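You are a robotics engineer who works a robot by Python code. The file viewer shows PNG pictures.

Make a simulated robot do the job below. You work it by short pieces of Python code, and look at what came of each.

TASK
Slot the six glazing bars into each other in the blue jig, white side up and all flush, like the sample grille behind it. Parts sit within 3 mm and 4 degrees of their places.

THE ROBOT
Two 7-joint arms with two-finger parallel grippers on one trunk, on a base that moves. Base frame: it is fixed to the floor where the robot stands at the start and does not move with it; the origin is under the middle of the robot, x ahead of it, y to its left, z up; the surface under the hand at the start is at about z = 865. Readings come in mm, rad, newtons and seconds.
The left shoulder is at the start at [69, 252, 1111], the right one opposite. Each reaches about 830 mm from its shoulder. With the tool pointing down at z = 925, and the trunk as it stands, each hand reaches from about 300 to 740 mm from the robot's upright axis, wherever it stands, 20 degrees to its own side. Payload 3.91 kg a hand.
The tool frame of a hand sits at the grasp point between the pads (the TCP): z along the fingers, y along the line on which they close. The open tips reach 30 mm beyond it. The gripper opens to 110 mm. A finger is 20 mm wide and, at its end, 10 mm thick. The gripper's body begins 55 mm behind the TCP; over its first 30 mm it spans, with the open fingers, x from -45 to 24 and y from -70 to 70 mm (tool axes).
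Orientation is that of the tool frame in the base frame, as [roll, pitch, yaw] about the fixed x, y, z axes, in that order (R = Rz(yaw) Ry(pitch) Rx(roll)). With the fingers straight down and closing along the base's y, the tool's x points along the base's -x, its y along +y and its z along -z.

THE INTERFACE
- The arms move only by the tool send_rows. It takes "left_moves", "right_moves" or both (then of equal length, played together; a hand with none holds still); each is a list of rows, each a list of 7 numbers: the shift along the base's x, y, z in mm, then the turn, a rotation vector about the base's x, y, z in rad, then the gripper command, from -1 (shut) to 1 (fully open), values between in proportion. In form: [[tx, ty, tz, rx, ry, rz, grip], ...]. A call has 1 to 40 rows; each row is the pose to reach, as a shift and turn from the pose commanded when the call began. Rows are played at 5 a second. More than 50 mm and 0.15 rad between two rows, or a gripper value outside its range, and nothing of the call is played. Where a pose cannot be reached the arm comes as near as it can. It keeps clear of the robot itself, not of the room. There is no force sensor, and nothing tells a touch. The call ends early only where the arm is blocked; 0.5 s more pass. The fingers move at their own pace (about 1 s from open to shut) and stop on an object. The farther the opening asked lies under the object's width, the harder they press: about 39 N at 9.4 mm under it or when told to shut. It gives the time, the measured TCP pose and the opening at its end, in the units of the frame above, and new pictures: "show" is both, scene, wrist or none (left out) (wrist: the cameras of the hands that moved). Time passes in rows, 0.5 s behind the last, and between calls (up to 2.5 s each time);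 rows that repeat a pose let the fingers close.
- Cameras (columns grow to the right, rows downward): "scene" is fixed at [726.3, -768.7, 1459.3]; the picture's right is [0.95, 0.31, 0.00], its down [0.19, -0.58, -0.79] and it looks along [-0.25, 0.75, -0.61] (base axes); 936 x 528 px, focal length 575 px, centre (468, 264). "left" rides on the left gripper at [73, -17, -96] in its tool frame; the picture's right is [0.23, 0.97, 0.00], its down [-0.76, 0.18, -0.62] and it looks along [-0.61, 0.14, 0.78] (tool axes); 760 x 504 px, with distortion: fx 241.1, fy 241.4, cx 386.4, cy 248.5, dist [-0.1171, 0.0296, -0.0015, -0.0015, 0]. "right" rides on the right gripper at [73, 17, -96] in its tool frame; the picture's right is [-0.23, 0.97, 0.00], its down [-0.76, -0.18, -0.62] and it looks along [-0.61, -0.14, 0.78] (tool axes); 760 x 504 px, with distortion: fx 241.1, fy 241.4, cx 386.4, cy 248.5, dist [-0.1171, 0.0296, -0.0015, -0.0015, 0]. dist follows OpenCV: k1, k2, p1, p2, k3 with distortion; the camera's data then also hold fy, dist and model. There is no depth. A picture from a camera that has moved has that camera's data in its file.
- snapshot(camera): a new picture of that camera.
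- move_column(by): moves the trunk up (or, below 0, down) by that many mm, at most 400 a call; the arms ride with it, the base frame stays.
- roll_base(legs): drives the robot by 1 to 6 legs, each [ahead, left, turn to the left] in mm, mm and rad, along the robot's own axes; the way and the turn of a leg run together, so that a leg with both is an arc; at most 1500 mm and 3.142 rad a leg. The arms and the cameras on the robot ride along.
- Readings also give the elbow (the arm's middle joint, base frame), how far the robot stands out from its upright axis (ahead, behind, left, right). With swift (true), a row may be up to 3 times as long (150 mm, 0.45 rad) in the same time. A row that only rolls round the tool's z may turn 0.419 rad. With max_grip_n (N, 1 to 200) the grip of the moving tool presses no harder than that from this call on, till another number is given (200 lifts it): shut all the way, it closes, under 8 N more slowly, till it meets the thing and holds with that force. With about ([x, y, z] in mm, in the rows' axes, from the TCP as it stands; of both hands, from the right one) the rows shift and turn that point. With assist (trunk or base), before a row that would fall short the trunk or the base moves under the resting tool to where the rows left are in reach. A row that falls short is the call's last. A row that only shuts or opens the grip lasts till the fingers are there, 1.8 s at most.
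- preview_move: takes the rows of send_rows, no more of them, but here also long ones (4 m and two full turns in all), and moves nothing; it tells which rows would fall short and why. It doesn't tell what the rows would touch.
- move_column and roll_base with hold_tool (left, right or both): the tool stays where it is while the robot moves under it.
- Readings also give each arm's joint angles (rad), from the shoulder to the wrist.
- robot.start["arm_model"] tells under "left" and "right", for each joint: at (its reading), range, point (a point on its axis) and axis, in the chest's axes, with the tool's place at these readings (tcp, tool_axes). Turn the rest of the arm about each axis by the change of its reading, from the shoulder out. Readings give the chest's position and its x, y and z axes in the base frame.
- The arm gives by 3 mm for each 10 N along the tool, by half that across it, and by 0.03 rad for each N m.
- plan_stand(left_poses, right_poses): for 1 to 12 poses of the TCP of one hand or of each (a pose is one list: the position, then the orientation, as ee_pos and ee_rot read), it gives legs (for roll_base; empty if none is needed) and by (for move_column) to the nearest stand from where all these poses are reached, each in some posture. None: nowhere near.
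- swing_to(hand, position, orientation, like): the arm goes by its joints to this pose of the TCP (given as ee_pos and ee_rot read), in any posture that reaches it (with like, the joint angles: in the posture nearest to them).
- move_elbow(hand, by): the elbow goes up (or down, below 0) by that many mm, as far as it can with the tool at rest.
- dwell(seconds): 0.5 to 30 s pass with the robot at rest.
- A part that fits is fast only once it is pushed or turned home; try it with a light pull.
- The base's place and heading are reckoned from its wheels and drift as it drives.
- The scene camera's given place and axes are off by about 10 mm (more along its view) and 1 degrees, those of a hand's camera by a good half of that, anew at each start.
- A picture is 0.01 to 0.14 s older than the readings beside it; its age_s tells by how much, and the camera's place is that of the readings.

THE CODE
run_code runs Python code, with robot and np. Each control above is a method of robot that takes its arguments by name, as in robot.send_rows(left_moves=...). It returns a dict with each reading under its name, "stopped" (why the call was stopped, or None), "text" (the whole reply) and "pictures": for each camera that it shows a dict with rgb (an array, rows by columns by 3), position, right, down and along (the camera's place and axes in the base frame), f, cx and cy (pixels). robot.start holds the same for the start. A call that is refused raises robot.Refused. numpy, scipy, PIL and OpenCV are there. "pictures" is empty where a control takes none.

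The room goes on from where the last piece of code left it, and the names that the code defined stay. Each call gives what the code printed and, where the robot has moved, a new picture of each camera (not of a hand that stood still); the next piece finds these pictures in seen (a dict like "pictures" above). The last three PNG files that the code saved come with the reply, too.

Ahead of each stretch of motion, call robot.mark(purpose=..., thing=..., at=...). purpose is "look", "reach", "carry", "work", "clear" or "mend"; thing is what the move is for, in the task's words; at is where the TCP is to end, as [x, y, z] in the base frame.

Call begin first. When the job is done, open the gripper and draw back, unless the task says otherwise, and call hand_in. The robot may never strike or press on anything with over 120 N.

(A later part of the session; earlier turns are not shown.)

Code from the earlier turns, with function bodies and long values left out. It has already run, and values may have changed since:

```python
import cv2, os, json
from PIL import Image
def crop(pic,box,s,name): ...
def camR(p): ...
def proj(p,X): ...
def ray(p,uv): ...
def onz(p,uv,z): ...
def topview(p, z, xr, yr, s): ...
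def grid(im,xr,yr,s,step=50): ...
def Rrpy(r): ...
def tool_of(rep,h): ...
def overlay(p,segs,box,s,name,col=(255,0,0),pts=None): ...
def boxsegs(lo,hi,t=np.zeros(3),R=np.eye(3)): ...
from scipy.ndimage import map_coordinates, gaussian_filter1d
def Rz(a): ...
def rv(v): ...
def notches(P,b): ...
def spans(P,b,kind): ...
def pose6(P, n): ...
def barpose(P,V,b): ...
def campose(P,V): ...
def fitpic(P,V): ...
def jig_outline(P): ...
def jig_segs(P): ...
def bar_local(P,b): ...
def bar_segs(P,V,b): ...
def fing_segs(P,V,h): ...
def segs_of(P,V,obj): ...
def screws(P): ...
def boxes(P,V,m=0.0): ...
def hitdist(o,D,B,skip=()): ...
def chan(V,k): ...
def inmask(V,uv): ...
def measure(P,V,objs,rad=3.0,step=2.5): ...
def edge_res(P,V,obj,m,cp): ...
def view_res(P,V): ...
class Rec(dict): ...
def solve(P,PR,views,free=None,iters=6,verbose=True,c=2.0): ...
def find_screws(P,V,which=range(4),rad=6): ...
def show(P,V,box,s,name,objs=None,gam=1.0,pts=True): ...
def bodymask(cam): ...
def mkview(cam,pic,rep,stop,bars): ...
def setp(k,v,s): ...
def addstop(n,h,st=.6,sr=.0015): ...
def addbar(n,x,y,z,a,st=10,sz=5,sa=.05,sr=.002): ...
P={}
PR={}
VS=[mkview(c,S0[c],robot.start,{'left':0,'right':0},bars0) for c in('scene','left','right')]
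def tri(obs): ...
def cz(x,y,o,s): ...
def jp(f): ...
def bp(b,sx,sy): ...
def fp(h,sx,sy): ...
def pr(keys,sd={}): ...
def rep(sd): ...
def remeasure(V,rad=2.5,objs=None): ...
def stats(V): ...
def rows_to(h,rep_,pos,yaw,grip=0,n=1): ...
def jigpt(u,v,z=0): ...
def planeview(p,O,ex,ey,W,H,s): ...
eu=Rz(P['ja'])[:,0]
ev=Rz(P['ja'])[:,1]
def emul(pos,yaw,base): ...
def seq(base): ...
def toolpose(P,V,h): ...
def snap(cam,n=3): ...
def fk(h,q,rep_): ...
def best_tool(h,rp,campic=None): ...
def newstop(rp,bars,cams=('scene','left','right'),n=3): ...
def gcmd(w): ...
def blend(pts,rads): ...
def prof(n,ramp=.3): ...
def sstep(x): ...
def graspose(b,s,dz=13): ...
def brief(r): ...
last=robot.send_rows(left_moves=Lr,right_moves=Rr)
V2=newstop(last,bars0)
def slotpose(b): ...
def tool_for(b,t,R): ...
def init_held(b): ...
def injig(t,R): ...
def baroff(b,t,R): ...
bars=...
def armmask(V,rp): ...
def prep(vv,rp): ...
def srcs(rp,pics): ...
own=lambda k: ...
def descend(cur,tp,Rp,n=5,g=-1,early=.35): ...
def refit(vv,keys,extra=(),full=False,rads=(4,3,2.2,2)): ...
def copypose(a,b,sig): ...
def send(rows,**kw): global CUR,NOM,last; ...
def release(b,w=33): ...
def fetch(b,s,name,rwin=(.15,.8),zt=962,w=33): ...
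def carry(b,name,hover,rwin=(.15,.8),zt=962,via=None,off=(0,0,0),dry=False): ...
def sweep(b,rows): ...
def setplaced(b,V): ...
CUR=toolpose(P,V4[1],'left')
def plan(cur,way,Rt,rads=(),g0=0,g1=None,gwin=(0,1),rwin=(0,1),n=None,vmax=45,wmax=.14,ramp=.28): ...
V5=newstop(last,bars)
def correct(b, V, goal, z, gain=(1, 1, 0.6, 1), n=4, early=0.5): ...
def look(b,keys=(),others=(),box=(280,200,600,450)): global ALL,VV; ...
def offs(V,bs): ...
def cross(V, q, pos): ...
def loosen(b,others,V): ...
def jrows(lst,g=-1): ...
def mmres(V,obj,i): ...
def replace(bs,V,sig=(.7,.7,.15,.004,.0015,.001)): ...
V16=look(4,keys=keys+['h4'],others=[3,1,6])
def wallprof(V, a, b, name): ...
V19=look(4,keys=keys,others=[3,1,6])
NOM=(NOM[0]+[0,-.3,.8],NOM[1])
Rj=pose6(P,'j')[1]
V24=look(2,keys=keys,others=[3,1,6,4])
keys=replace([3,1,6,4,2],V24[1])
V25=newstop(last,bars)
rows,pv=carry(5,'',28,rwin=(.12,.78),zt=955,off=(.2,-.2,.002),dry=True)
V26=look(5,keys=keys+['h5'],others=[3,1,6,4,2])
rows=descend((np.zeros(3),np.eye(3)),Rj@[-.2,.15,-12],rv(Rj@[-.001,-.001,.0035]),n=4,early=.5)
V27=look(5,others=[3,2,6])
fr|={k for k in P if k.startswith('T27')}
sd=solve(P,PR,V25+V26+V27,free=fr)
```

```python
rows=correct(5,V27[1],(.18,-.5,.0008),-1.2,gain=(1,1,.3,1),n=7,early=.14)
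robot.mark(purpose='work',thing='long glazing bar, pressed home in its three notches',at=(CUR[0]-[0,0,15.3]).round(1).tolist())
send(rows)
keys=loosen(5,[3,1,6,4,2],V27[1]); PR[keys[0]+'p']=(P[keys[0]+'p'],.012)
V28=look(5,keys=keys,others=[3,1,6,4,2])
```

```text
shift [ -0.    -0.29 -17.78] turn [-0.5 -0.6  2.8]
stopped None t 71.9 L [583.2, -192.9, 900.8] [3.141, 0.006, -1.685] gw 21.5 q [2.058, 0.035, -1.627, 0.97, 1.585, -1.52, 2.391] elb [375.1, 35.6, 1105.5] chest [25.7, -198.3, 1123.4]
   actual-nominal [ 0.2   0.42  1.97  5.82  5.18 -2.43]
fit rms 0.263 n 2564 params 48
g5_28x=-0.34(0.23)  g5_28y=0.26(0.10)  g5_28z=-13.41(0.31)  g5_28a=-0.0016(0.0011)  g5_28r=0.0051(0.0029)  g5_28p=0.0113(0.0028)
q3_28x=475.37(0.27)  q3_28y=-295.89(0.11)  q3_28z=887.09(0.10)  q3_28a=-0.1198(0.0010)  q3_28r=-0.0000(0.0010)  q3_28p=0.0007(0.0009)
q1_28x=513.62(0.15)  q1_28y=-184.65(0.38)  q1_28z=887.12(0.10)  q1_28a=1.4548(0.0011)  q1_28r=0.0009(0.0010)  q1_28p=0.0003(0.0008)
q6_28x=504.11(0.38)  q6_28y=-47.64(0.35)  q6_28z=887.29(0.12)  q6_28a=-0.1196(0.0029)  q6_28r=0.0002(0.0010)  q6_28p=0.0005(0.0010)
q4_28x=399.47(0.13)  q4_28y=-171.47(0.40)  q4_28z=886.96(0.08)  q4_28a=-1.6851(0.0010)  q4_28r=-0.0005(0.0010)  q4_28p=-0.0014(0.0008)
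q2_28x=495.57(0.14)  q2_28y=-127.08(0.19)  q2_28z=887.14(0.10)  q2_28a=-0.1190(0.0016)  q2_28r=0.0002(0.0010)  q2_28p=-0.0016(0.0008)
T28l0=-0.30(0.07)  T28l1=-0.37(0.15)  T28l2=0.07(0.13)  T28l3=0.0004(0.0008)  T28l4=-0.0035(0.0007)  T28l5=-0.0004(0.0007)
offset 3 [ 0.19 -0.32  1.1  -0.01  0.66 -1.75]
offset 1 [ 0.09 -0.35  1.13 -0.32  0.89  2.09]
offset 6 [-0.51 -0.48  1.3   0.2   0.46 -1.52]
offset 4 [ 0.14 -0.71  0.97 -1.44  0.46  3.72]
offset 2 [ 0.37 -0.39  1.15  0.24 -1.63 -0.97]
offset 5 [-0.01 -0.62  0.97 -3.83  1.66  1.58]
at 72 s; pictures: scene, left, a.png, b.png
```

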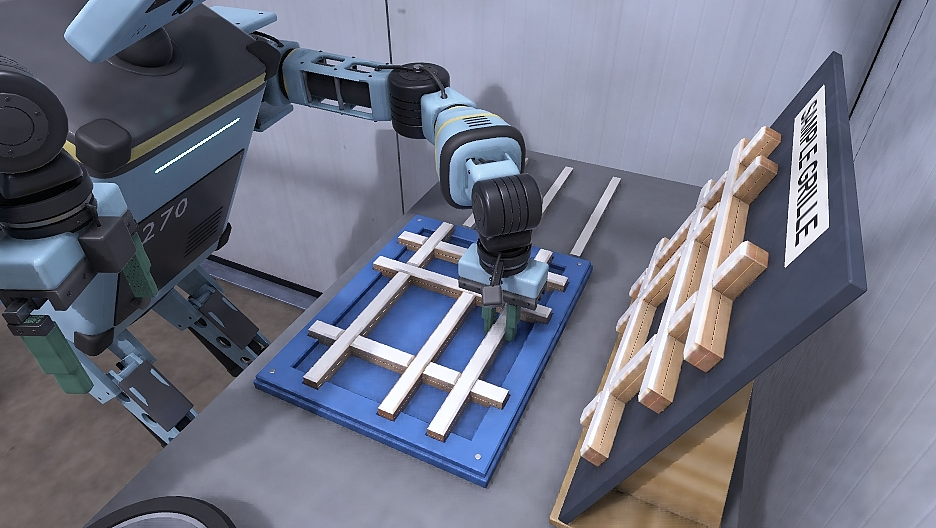

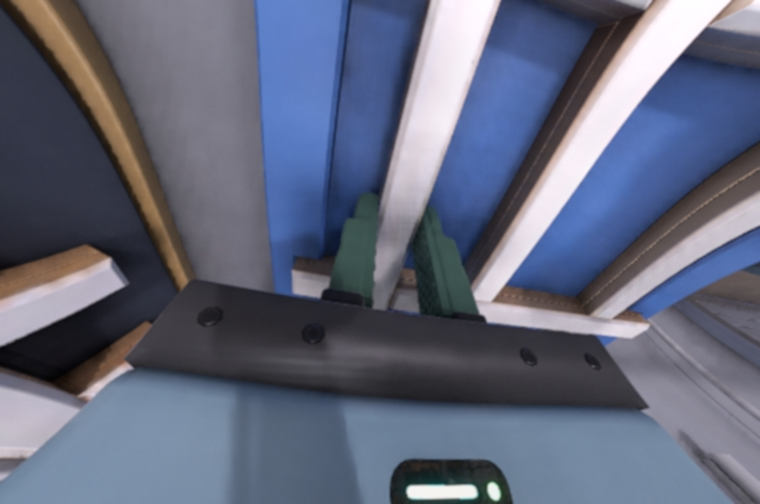

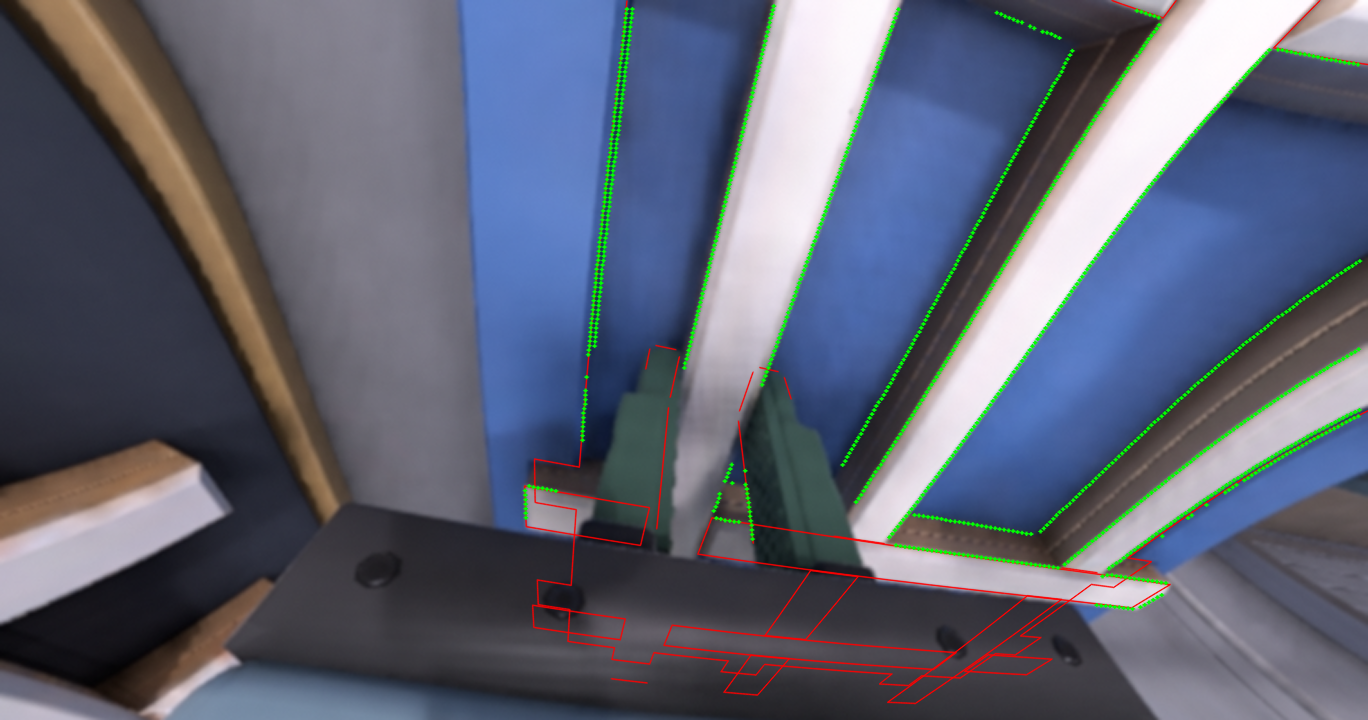

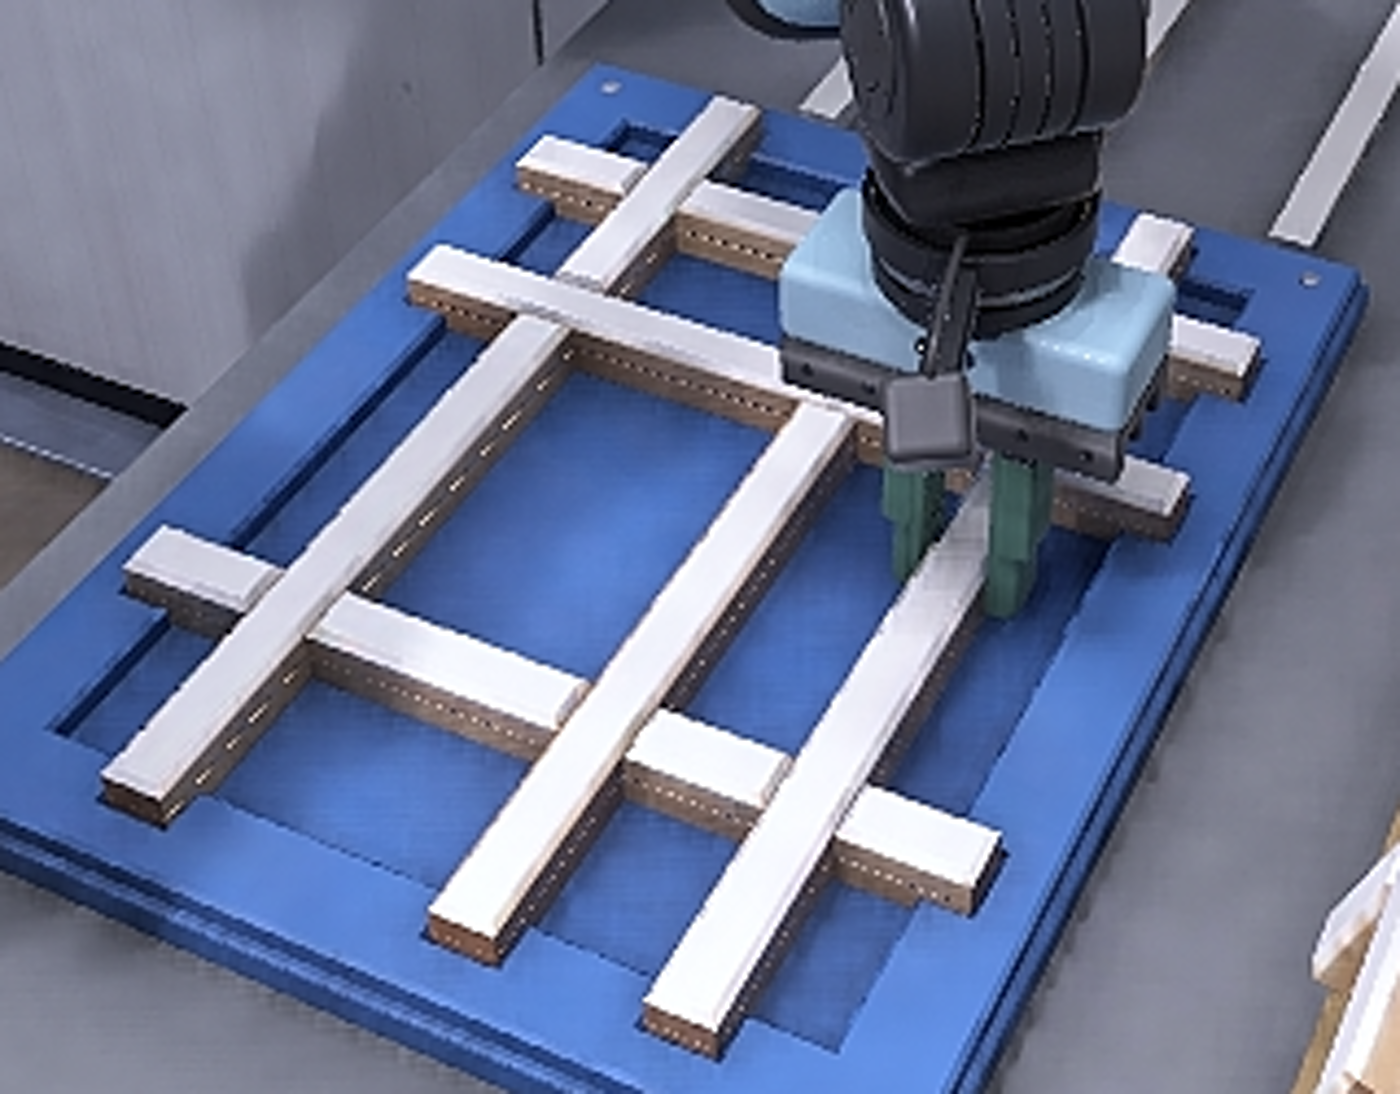

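```python
robot.mark(purpose='work',thing='last glazing bar: press home and try with a light pull',at=CUR[0].round(1).tolist())
rows=jrows([(0,0,-3,0,0,0),(0,0,-6,0,0,0),(0,0,-6,0,0,0),(0,0,-1,0,0,0),(0,0,3.5,0,0,0),(0,0,5,0,0,0)])
send(rows)
def loosen2(b,others):
    keys=loosen(b,others,None); PR[keys[0]+'p']=(P[keys[0]+'p'],.012)
    for m in keys[1:]: PR[m+'z']=(P[m+'z'],1.5); PR[m+'p']=(P[m+'p'],.008)
    return keys
keys=loosen2(5,[3,1,6,4,2])
V29=look(5,keys=keys,others=[3,1,6,4,2])
```

```text
stopped None t 73.4 L [582.5, -192.6, 903.4] [-3.14, 0.001, -1.684] gw 21.4 q [2.072, 0.04, -1.642, 0.979, 1.606, -1.51, 2.395] elb [376.7, 36.9, 1112.2] chest [26.0, -198.4, 1123.6]
   actual-nominal [-0.15  0.53  0.03  0.51  3.47 -1.46]
fit rms 0.236 n 2572 params 48
g5_29x=-0.44(0.23)  g5_29y=0.25(0.10)  g5_29z=-13.45(0.31)  g5_29a=-0.0029(0.0011)  g5_29r=0.0053(0.0029)  g5_29p=0.0074(0.0027)
q3_29x=475.18(0.28)  q3_29y=-295.62(0.16)  q3_29z=886.69(0.20)  q3_29a=-0.1191(0.0013)  q3_29r=-0.0001(0.0010)  q3_29p=0.0012(0.0017)
q1_29x=513.38(0.17)  q1_29y=-184.45(0.39)  q1_29z=886.74(0.21)  q1_29a=1.4548(0.0011)  q1_29r=0.0011(0.0010)  q1_29p=0.0008(0.0013)
q6_29x=503.96(0.39)  q6_29y=-47.76(0.53)  q6_29z=887.32(0.46)  q6_29a=-0.1191(0.0035)  q6_29r=0.0002(0.0010)  q6_29p=0.0007(0.0034)
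q4_29x=399.24(0.15)  q4_29y=-171.15(0.41)  q4_29z=886.69(0.13)  q4_29a=-1.6853(0.0011)  q4_29r=-0.0005(0.0010)  q4_29p=-0.0019(0.0013)
q2_29x=495.25(0.26)  q2_29y=-126.86(0.30)  q2_29z=887.17(0.30)  q2_29a=-0.1202(0.0027)  q2_29r=0.0003(0.0010)  q2_29p=-0.0039(0.0026)
T29l0=-0.36(0.07)  T29l1=-0.27(0.21)  T29l2=-0.78(0.15)  T29l3=-0.0002(0.0008)  T29l4=-0.0019(0.0007)  T29l5=-0.0005(0.0007)
offset 3 [-0.03 -0.07  0.71 -0.06  1.21 -0.98]
offset 1 [-0.17 -0.18  0.75 -0.77  1.07  2.11]
offset 6 [-0.65 -0.62  1.33  0.23  0.69 -1.03]
offset 4 [-0.12 -0.42  0.7  -1.87  0.49  3.6 ]
offset 2 [ 0.02 -0.21  1.18  0.31 -3.9  -2.08]
offset 5 [-0.18 -0.17  3.45 -5.6   0.86  1.73]
at 73 s; pictures: scene, a.png, b.png
```

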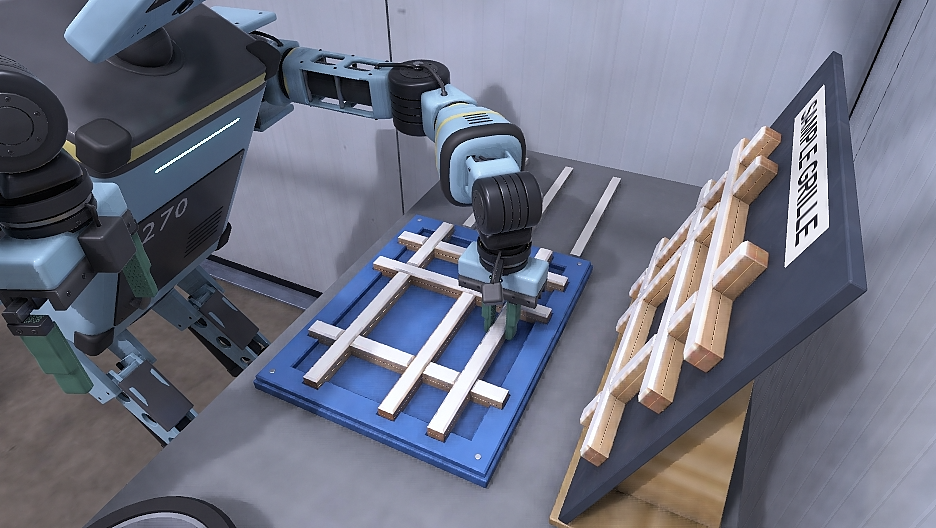

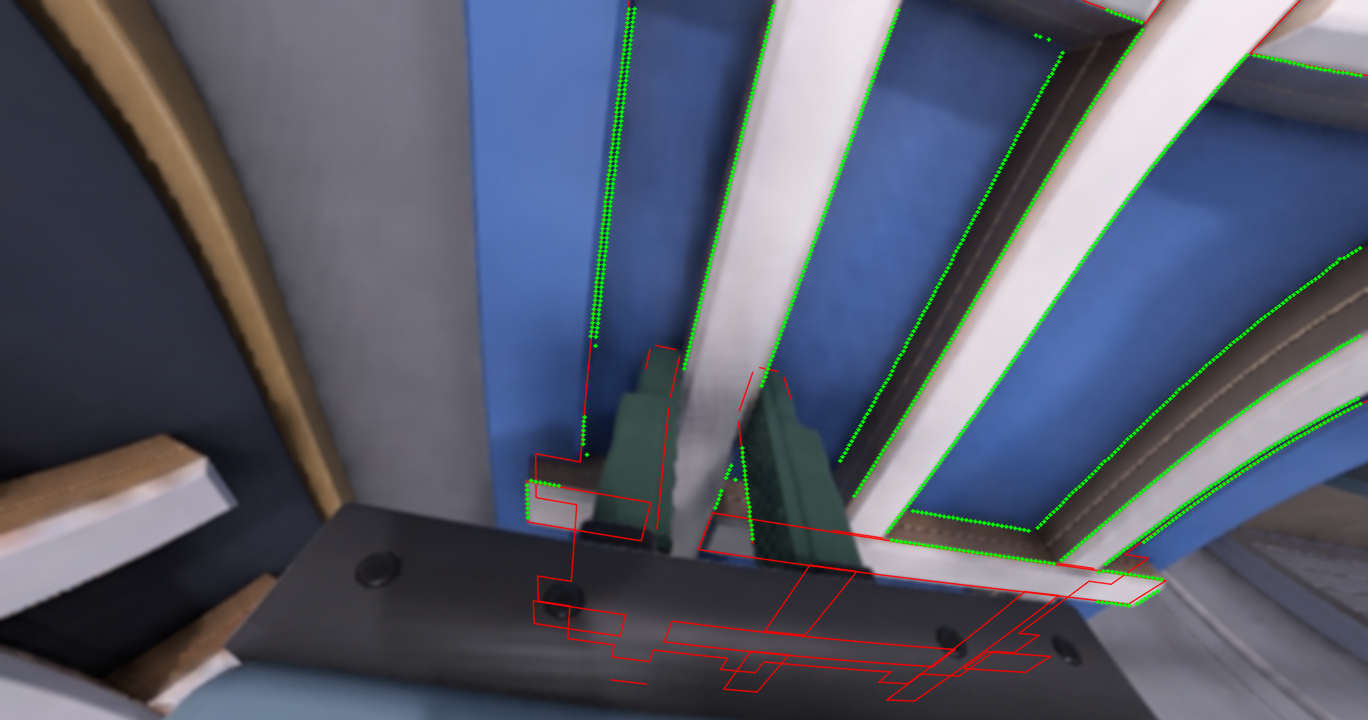

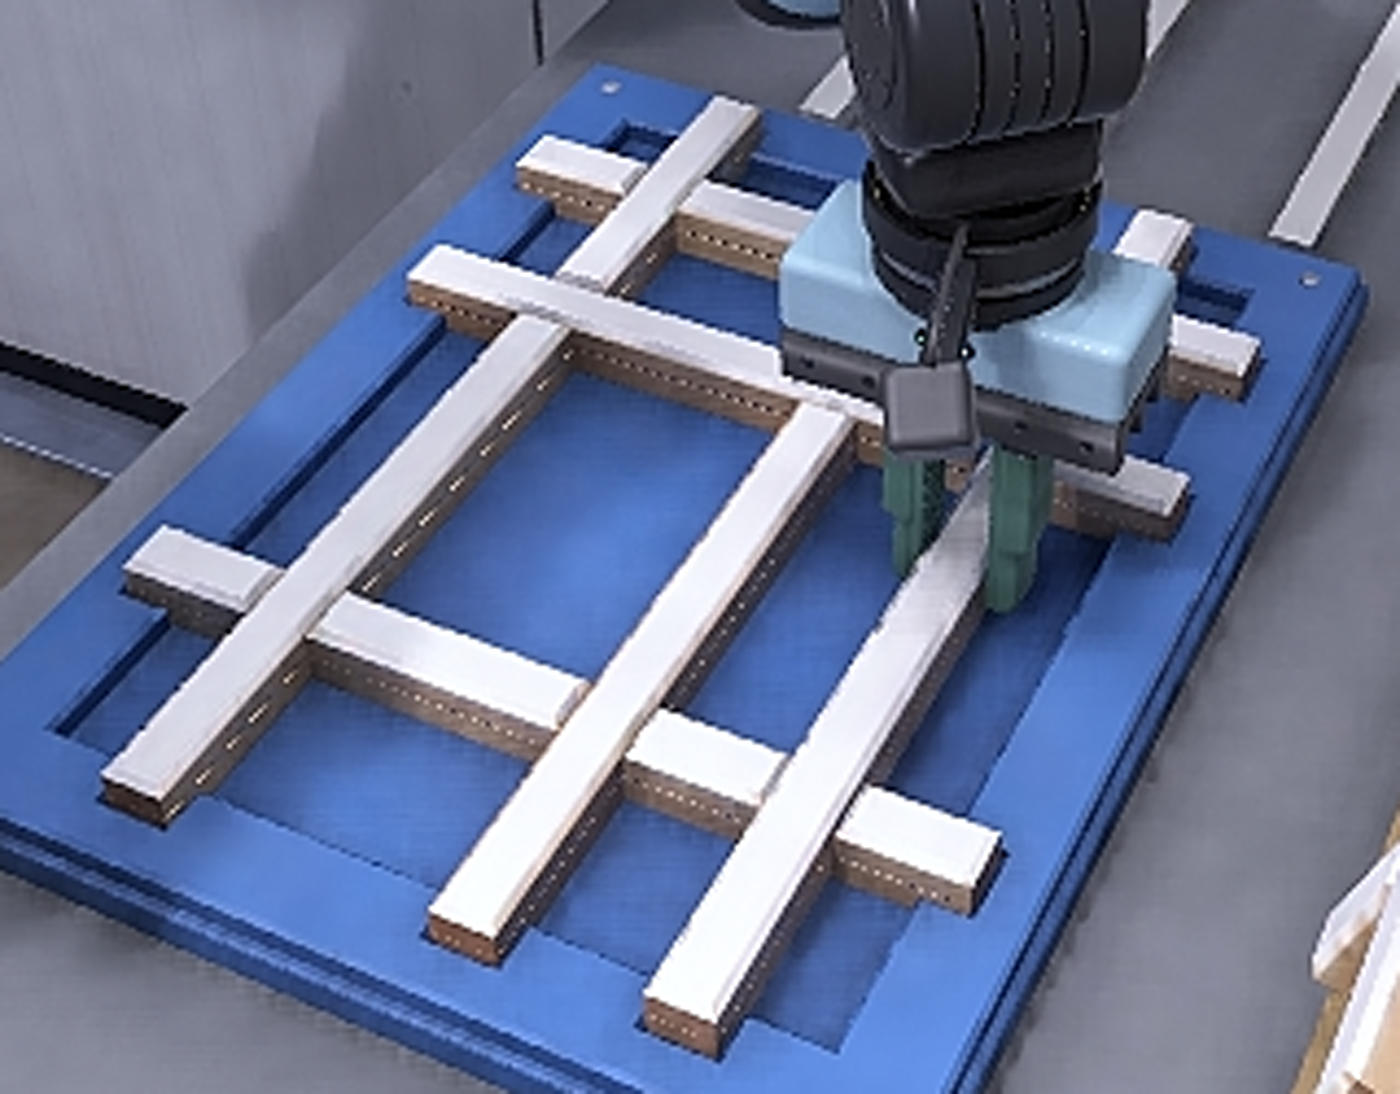

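```python
# height of the rack sticks (the bars rested on them), from their end corners in several views
def corner_zoom(V,uv,r=14,s=12):
    x,y=int(uv[0]),int(uv[1]); return show(P,V,(x-r,y-r,x+r,y+r),s,None,objs=[],pts=False)
def sideview(V,b,side,s0,s1,sc=12):
    t,R=barpose(P,V,b); O=t+R@[s0,side*P['w']/2,6]
    im=planeview(fitpic(P,V),O,R[:,0],-R[:,2],s1-s0,32,sc).copy()
    for z in(0,-9,-12,-19.86,-21): cv2.line(im,(0,int((6-z)*sc)),(25,int((6-z)*sc)),(255,0,0),1)
    return im
ims=[sideview(V5[1],2,-1,-115,-5),sideview(V16[1],5,-1,-120,-10),sideview(V19[1],1,1,0,110)]
Image.fromarray(np.vstack(ims)).save('a.png')
# stick top: scan height for the best match of the far edge of the middle stick between two hand views
def stickprof(V,z,y0,y1):
    p=fitpic(P,V); xs=np.arange(-25,25,.1); ys=np.linspace(y0,y1,12)
    X=np.array([566.,240,z])+xs[None,:,None]*eu+ys[:,None,None]*ev
    uv=proj(p,X); pf=map_coordinates(chan(V,'lum'),[uv[...,1],uv[...,0]],order=1).mean(0); g=np.gradient(gaussian_filter1d(pf,3),xs)
    return round(xs[g.argmax()],2),round(xs[g.argmin()],2)
for z in(861,863,865):
    print(z,[ (nm,stickprof(V,z,y0,y1)) for nm,V,y0,y1 in(('V0',VS[1],-42,-34),('V2',V2[1],-45,-39),('V16',V16[1],-75,-50),('V25',V25[1],-70,-20),('V5',V5[1],-85,-70),('scene',V28[0],-70,0))])
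print([round(P['r%dz'%b],2) for b in range(1,7)])
```

```text
861 [('V0', (np.float64(-6.3), np.float64(12.0))), ('V2', (np.float64(-5.5), np.float64(12.6))), ('V16', (np.float64(-5.6), np.float64(12.3))), ('V25', (np.float64(-5.6), np.float64(12.2))), ('V5', (np.float64(-10.2), np.float64(12.6))), ('scene', (np.float64(-7.2), np.float64(10.3)))]
863 [('V0', (np.float64(-6.9), np.float64(11.3))), ('V2', (np.float64(-7.0), np.float64(10.8))), ('V16', (np.float64(-6.5), np.float64(11.1))), ('V25', (np.float64(-6.6), np.float64(11.0))), ('V5', (np.float64(-11.1), np.float64(11.4))), ('scene', (np.float64(-5.7), np.float64(11.4)))]
865 [('V0', (np.float64(-7.6), np.float64(10.6))), ('V2', (np.float64(-8.6), np.float64(8.9))), ('V16', (np.float64(-7.4), np.float64(9.9))), ('V25', (np.float64(-7.5), np.float64(9.8))), ('V5', (np.float64(-12.0), np.float64(10.1))), ('scene', (np.float64(-5.4), np.float64(12.0)))]
[np.float64(884.25), np.float64(884.09), np.float64(884.0), np.float64(884.23), np.float64(884.09), np.float64(883.89)]
at 73 s; pictures: a.png
```

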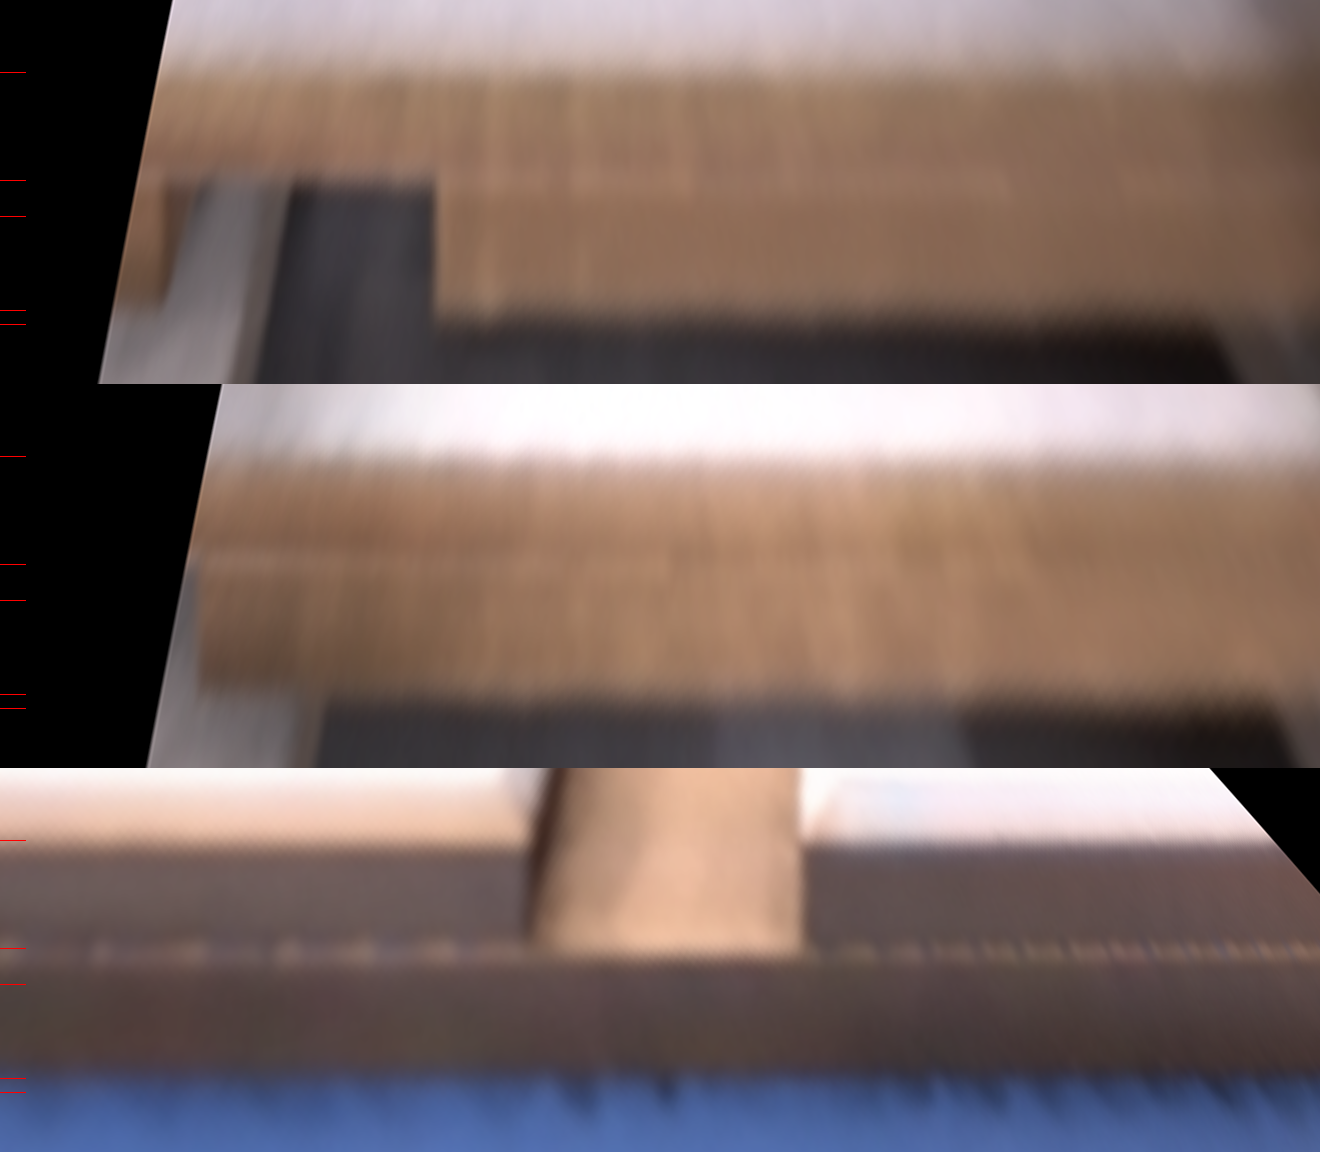

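```python
robot.mark(purpose='work',thing='last glazing bar, pressed home',at=(CUR[0]-[0,0,2.5]).round(1).tolist())
send(jrows([(0,0,-2,0,0,0),(0,0,-5.5,0,0,0),(0,0,-8,0,0,0)]))
keys=loosen2(5,[3,1,6,4,2])
V30=look(5,keys=keys,others=[3,1,6,4,2])
o=baroff(5,*barpose(P,V30[1],5))
if abs(o[2]-1.1)<.9 and abs(o[3])<6:
    release(5)
    keys=replace([3,1,6,4,2,5],V30[1],sig=(1,1,1.5,.006,.004,.008))
    end=np.array([505,-50,1085.])
    rows=plan(NOM,[NOM[0]+[0,0,110],end],NOM[1],rads=[(65,90)],g0=gcmd(33),g1=1,gwin=(.2,.9),vmax=42,ramp=.35)
    print(robot.preview_move(left_moves=rows)['text'])
    robot.mark(purpose='clear',thing='finished grille',at=end.tolist())
    send(rows)
```

```text
stopped None t 74.1 L [582.6, -192.2, 899.0] [-3.138, 0.006, -1.684] gw 21.4 q [2.065, 0.037, -1.644, 0.972, 1.6, -1.508, 2.391] elb [377.8, 38.2, 1108.6] chest [25.0, -199.7, 1123.5]
   actual-nominal [-0.19  0.48  3.9   5.01  1.67 -1.56]
fit rms 0.238 n 2556 params 48
g5_30x=-0.53(0.23)  g5_30y=0.21(0.10)  g5_30z=-13.39(0.31)  g5_30a=-0.0027(0.0011)  g5_30r=0.0056(0.0029)  g5_30p=0.0093(0.0028)
q3_30x=475.09(0.28)  q3_30y=-295.58(0.16)  q3_30z=886.67(0.20)  q3_30a=-0.1194(0.0012)  q3_30r=-0.0001(0.0010)  q3_30p=0.0004(0.0016)
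q1_30x=513.47(0.17)  q1_30y=-184.31(0.39)  q1_30z=886.57(0.21)  q1_30a=1.4548(0.0012)  q1_30r=0.0012(0.0010)  q1_30p=0.0008(0.0013)
q6_30x=503.89(0.39)  q6_30y=-47.81(0.53)  q6_30z=887.37(0.46)  q6_30a=-0.1190(0.0035)  q6_30r=0.0003(0.0010)  q6_30p=0.0008(0.0034)
q4_30x=399.21(0.15)  q4_30y=-170.91(0.41)  q4_30z=886.44(0.13)  q4_30a=-1.6854(0.0011)  q4_30r=-0.0005(0.0010)  q4_30p=-0.0016(0.0013)
q2_30x=495.21(0.26)  q2_30y=-127.00(0.31)  q2_30z=887.17(0.30)  q2_30a=-0.1221(0.0027)  q2_30r=0.0004(0.0010)  q2_30p=-0.0052(0.0026)
T30l0=-0.08(0.07)  T30l1=0.38(0.21)  T30l2=0.45(0.15)  T30l3=-0.0003(0.0008)  T30l4=-0.0023(0.0007)  T30l5=-0.0004(0.0007)
offset 3 [-0.13 -0.04  0.69 -0.15  0.39 -1.35]
offset 1 [-0.1  -0.03  0.58 -0.76  1.24  2.1 ]
offset 6 [-0.71 -0.69  1.38  0.25  0.76 -0.93]
offset 4 [-0.18 -0.18  0.45 -1.58  0.5   3.52]
offset 2 [-0.   -0.35  1.19  0.37 -5.15 -4.06]
offset 5 [ 0.01 -0.19  0.68 -3.41  0.24  1.9 ]
stopped None t 74.9 L [582.9, -191.0, 899.2] [-3.138, 0.0, -1.684] gw 32.5 q [2.063, 0.044, -1.642, 0.983, 1.599, -1.503, 2.396] elb [377.0, 36.5, 1108.5] chest [26.2, -199.7, 1122.9]
   actual-nominal [ 0.16  1.33  0.17 -0.79  1.98 -1.26]
every row is in reach
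stopped None t 77.2 L [506.1, -48.5, 1083.6] [-3.138, 0.002, -1.686] gw 109.9 q [2.344, 0.532, -1.485, 1.553, 1.803, -1.794, 2.512] elb [332.8, 197.2, 1200.4] chest [24.6, -199.6, 1125.2]
   actual-nominal [ 0.47  1.   -0.65  0.86  1.58 -3.43]
at 77 s; pictures: scene, left, a.png, b.png
```

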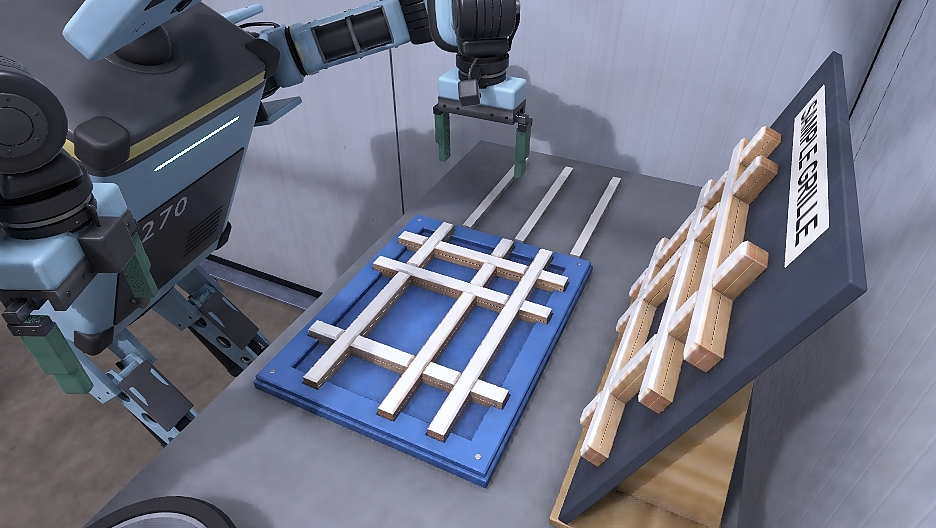

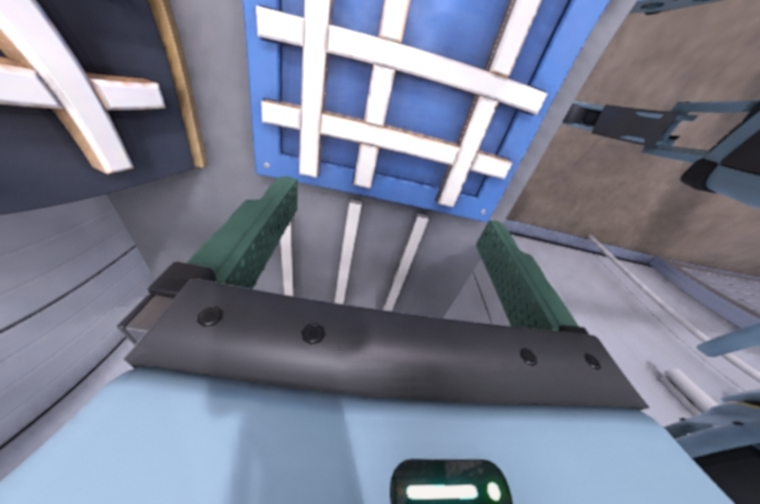

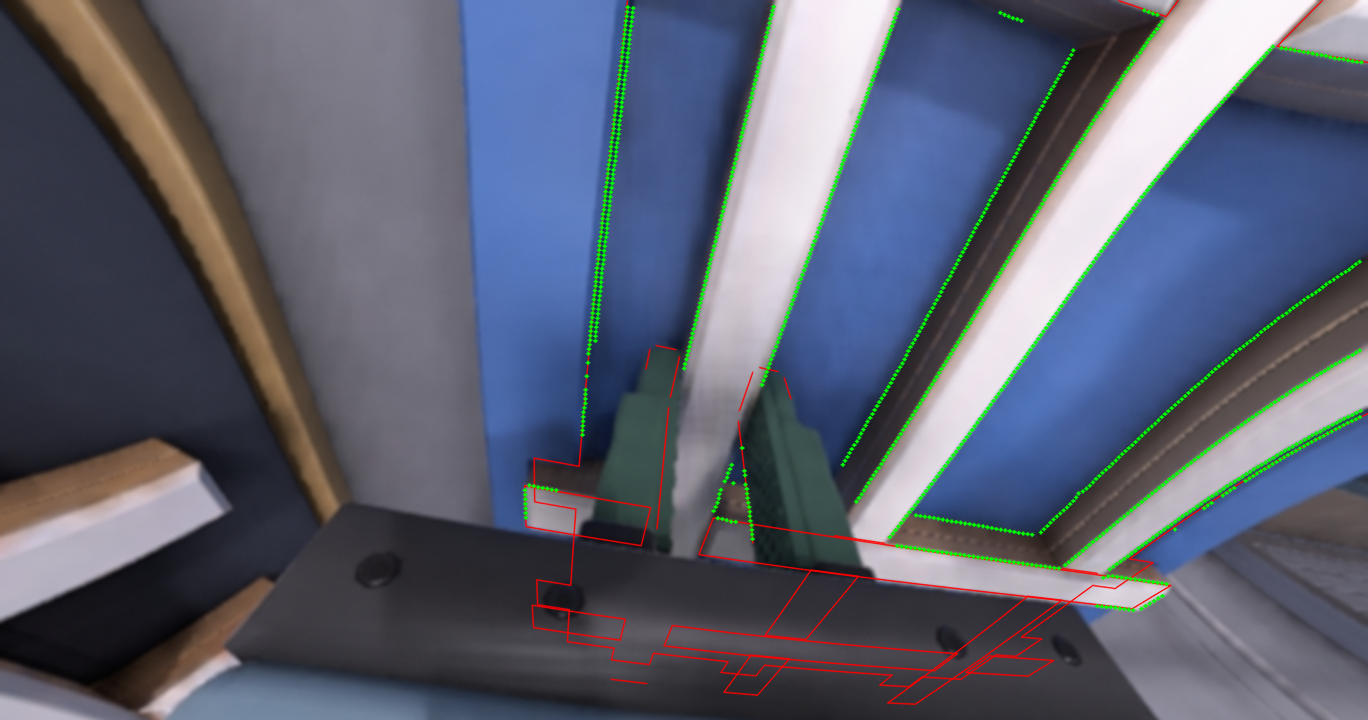

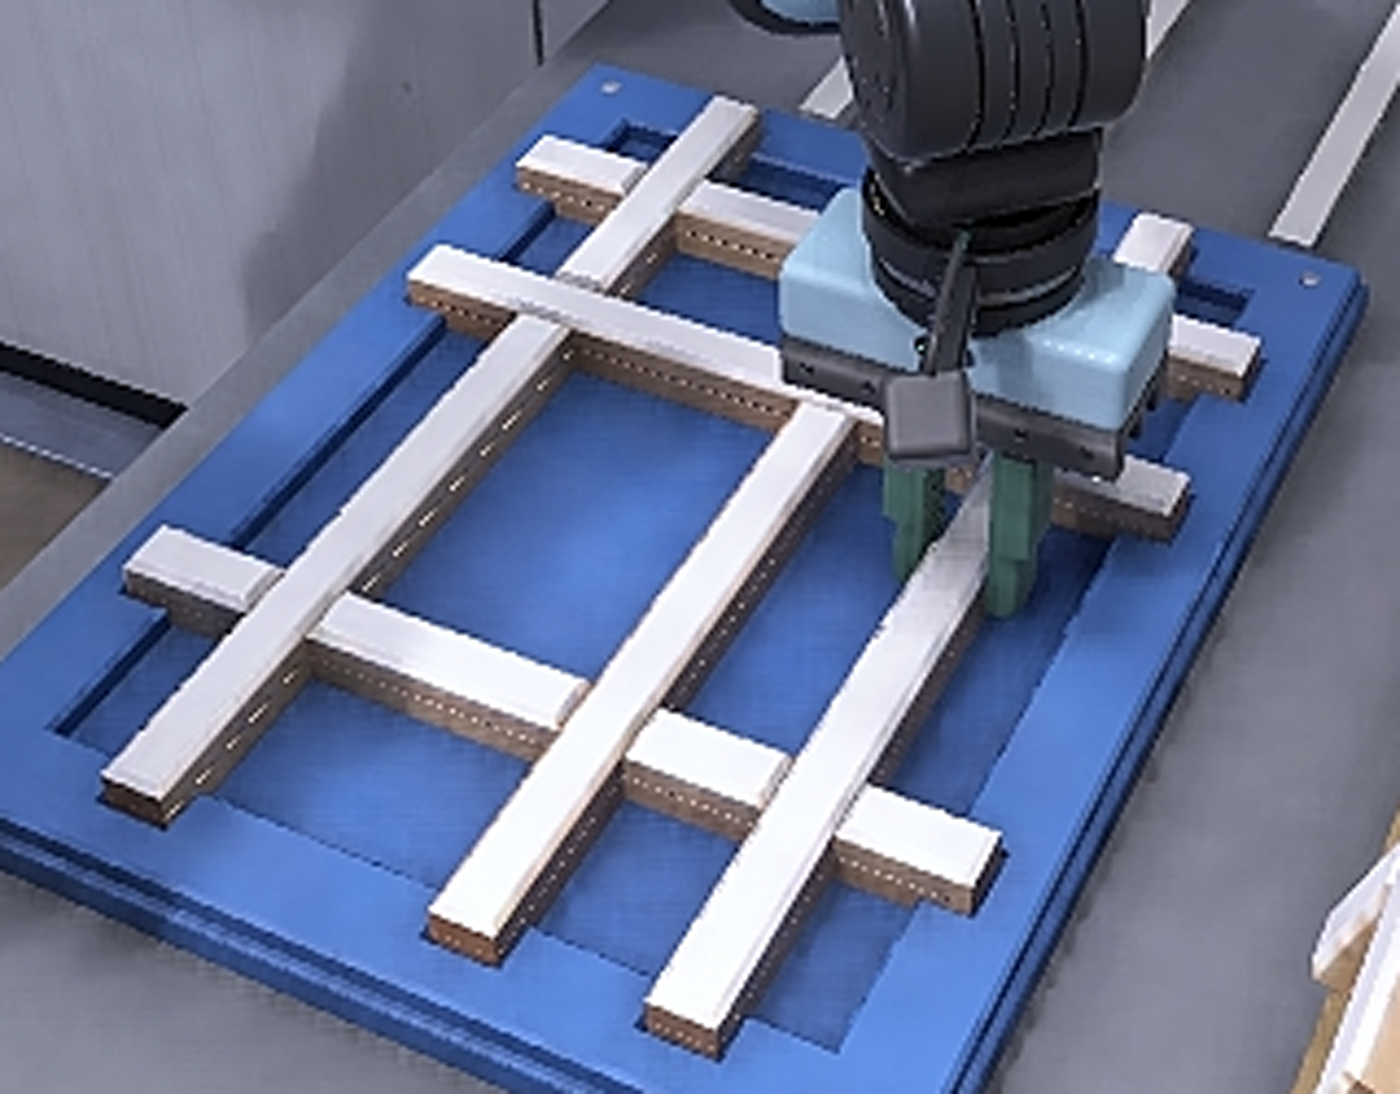

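```python
VF=look(5,keys=keys,others=[3,1,6,4,2],box=(240,200,610,500))
for q in (3,1,6,4,2,5):
    t,R=barpose(P,VF[1],q); L=notches(P,q)[0]/2
    print(q,'top at both ends',[round((t+R@[s*L,0,P['ch']])[2],1) for s in(-1,1)])
crop(VF[1]['pic'],(230,0,620,240),3.5,'a.png'); crop(VF[0]['pic'],(560,110,800,480),3,'c.png')
```

```text
fit rms 0.319 n 2919 params 48
p3_31x=475.25(0.36)  p3_31y=-295.81(0.58)  p3_31z=887.01(0.71)  p3_31a=-0.1195(0.0031)  p3_31r=0.0016(0.0039)  p3_31p=0.0009(0.0039)
p1_31x=513.54(0.09)  p1_31y=-184.88(0.27)  p1_31z=887.36(0.21)  p1_31a=1.4547(0.0006)  p1_31r=0.0004(0.0039)  p1_31p=0.0004(0.0012)
p6_31x=504.12(0.19)  p6_31y=-47.51(0.15)  p6_31z=887.30(0.17)  p6_31a=-0.1184(0.0012)  p6_31r=0.0001(0.0039)  p6_31p=0.0010(0.0017)
p4_31x=399.48(0.12)  p4_31y=-170.59(0.30)  p4_31z=887.21(0.23)  p4_31a=-1.6848(0.0009)  p4_31r=-0.0024(0.0038)  p4_31p=-0.0024(0.0014)
p2_31x=495.13(0.16)  p2_31y=-126.75(0.12)  p2_31z=887.04(0.15)  p2_31a=-0.1178(0.0008)  p2_31r=-0.0005(0.0039)  p2_31p=0.0014(0.0014)
p5_31x=583.03(0.11)  p5_31y=-192.97(0.28)  p5_31z=887.56(0.26)  p5_31a=1.4557(0.0008)  p5_31r=-0.0000(0.0039)  p5_31p=0.0008(0.0015)
T31l0=-0.52(0.20)  T31l1=0.10(0.20)  T31l2=0.37(0.12)  T31l3=0.0005(0.0008)  T31l4=0.0012(0.0008)  T31l5=-0.0016(0.0005)
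offset 3 [ 0.06 -0.25  1.02  1.6   0.86 -1.39]
offset 1 [ 0.03 -0.58  1.37 -0.45  0.38  2.02]
offset 6 [-0.52 -0.36  1.32  0.12  0.99 -0.34]
offset 4 [ 0.05  0.16  1.22 -2.44  2.35  4.11]
offset 2 [-0.11 -0.11  1.06 -0.5   1.36  0.28]
offset 5 [-0.05 -0.44  1.57 -0.77 -0.04  2.99]
3 top at both ends [np.float64(890.4), np.float64(890.1)]
1 top at both ends [np.float64(890.7), np.float64(890.5)]
6 top at both ends [np.float64(890.7), np.float64(890.4)]
4 top at both ends [np.float64(890.0), np.float64(891.0)]
2 top at both ends [np.float64(890.5), np.float64(890.1)]
5 top at both ends [np.float64(891.0), np.float64(890.7)]
at 77 s; pictures: b.png, a.png, c.png
```

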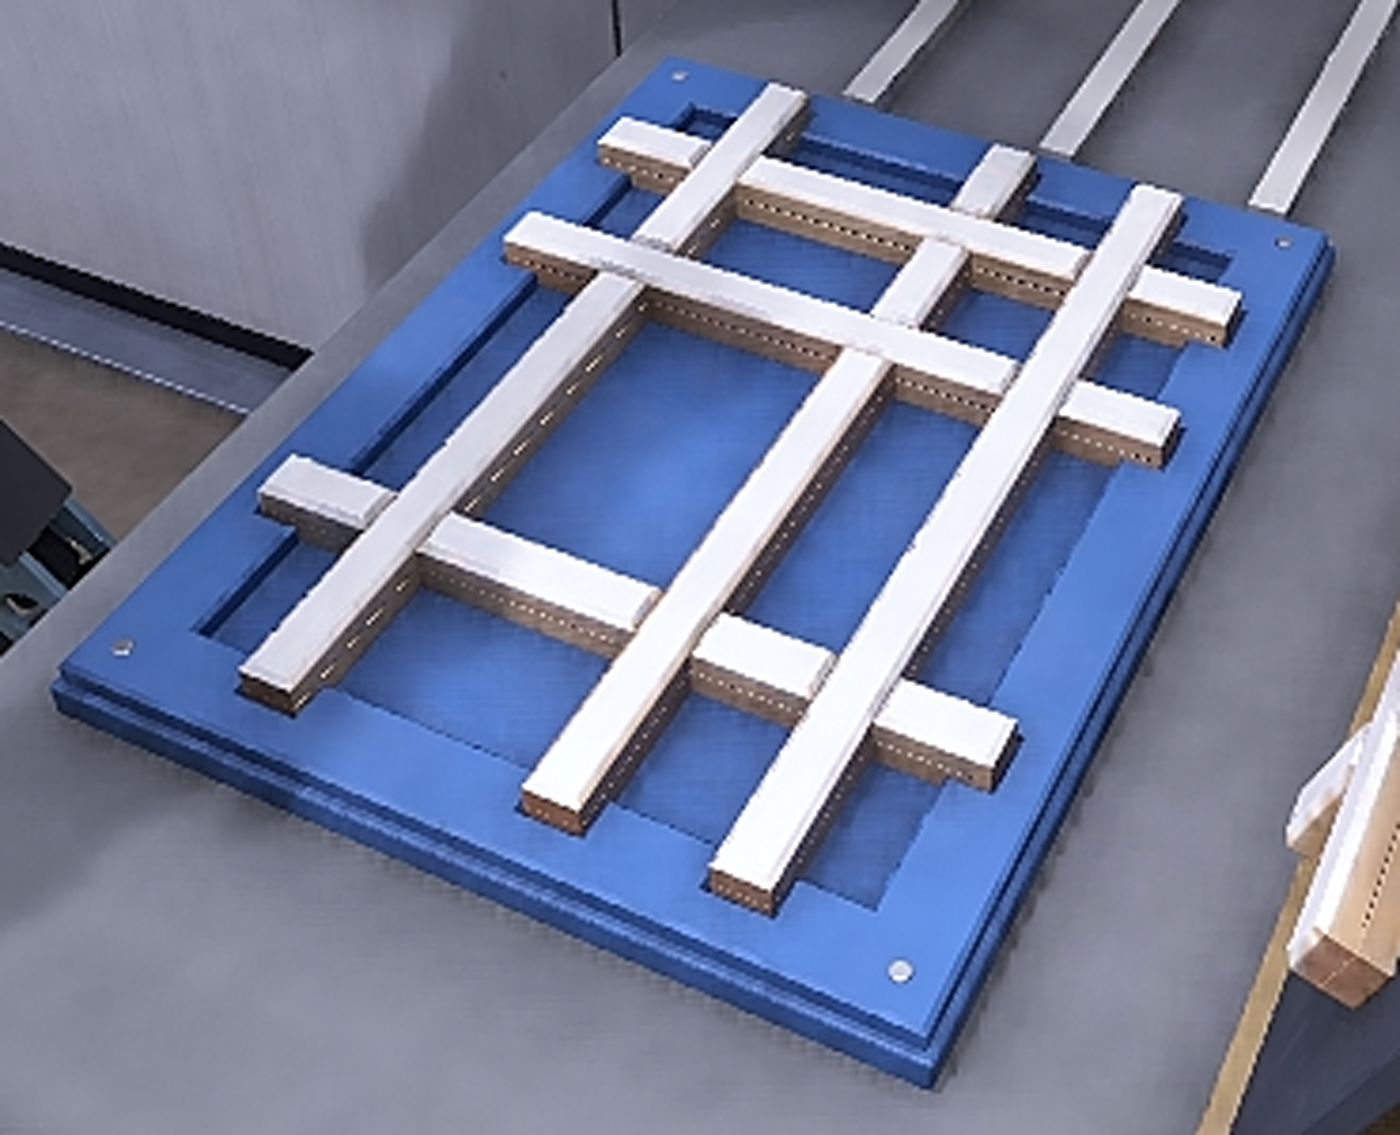

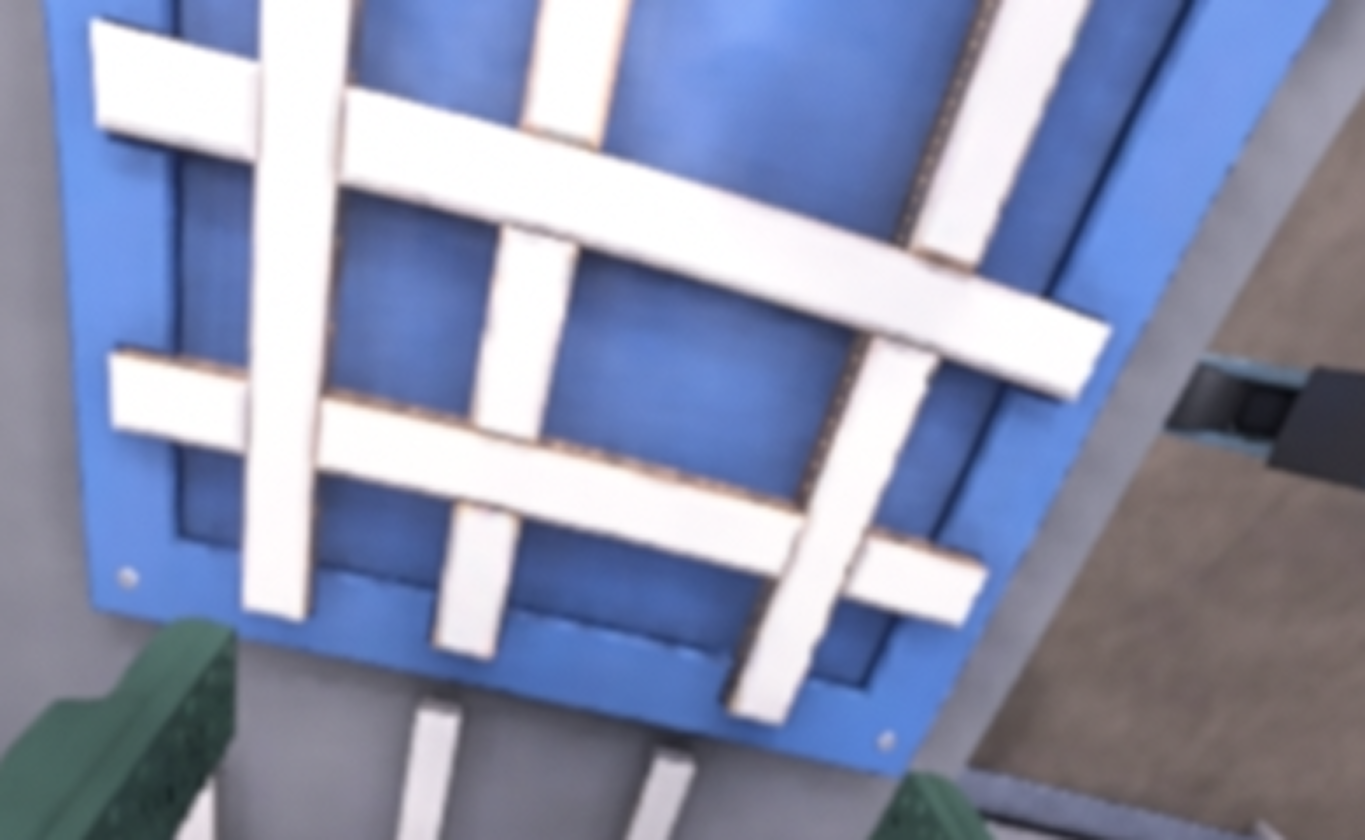

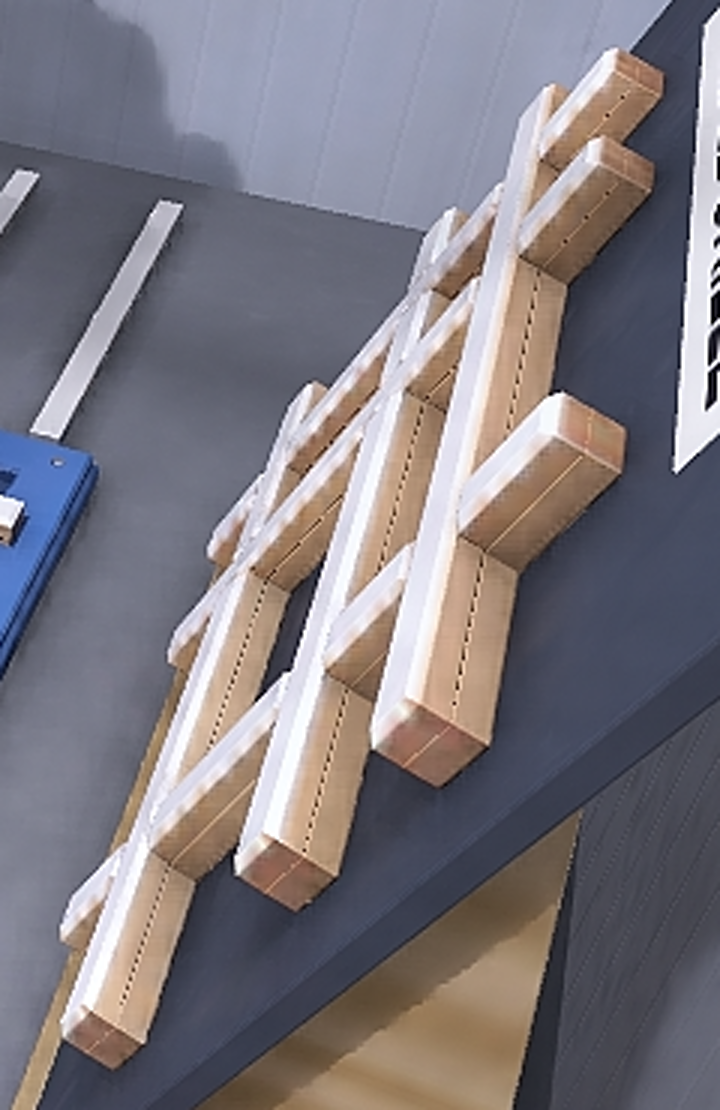

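Request:
hand_in()

```text
Handed in.
```

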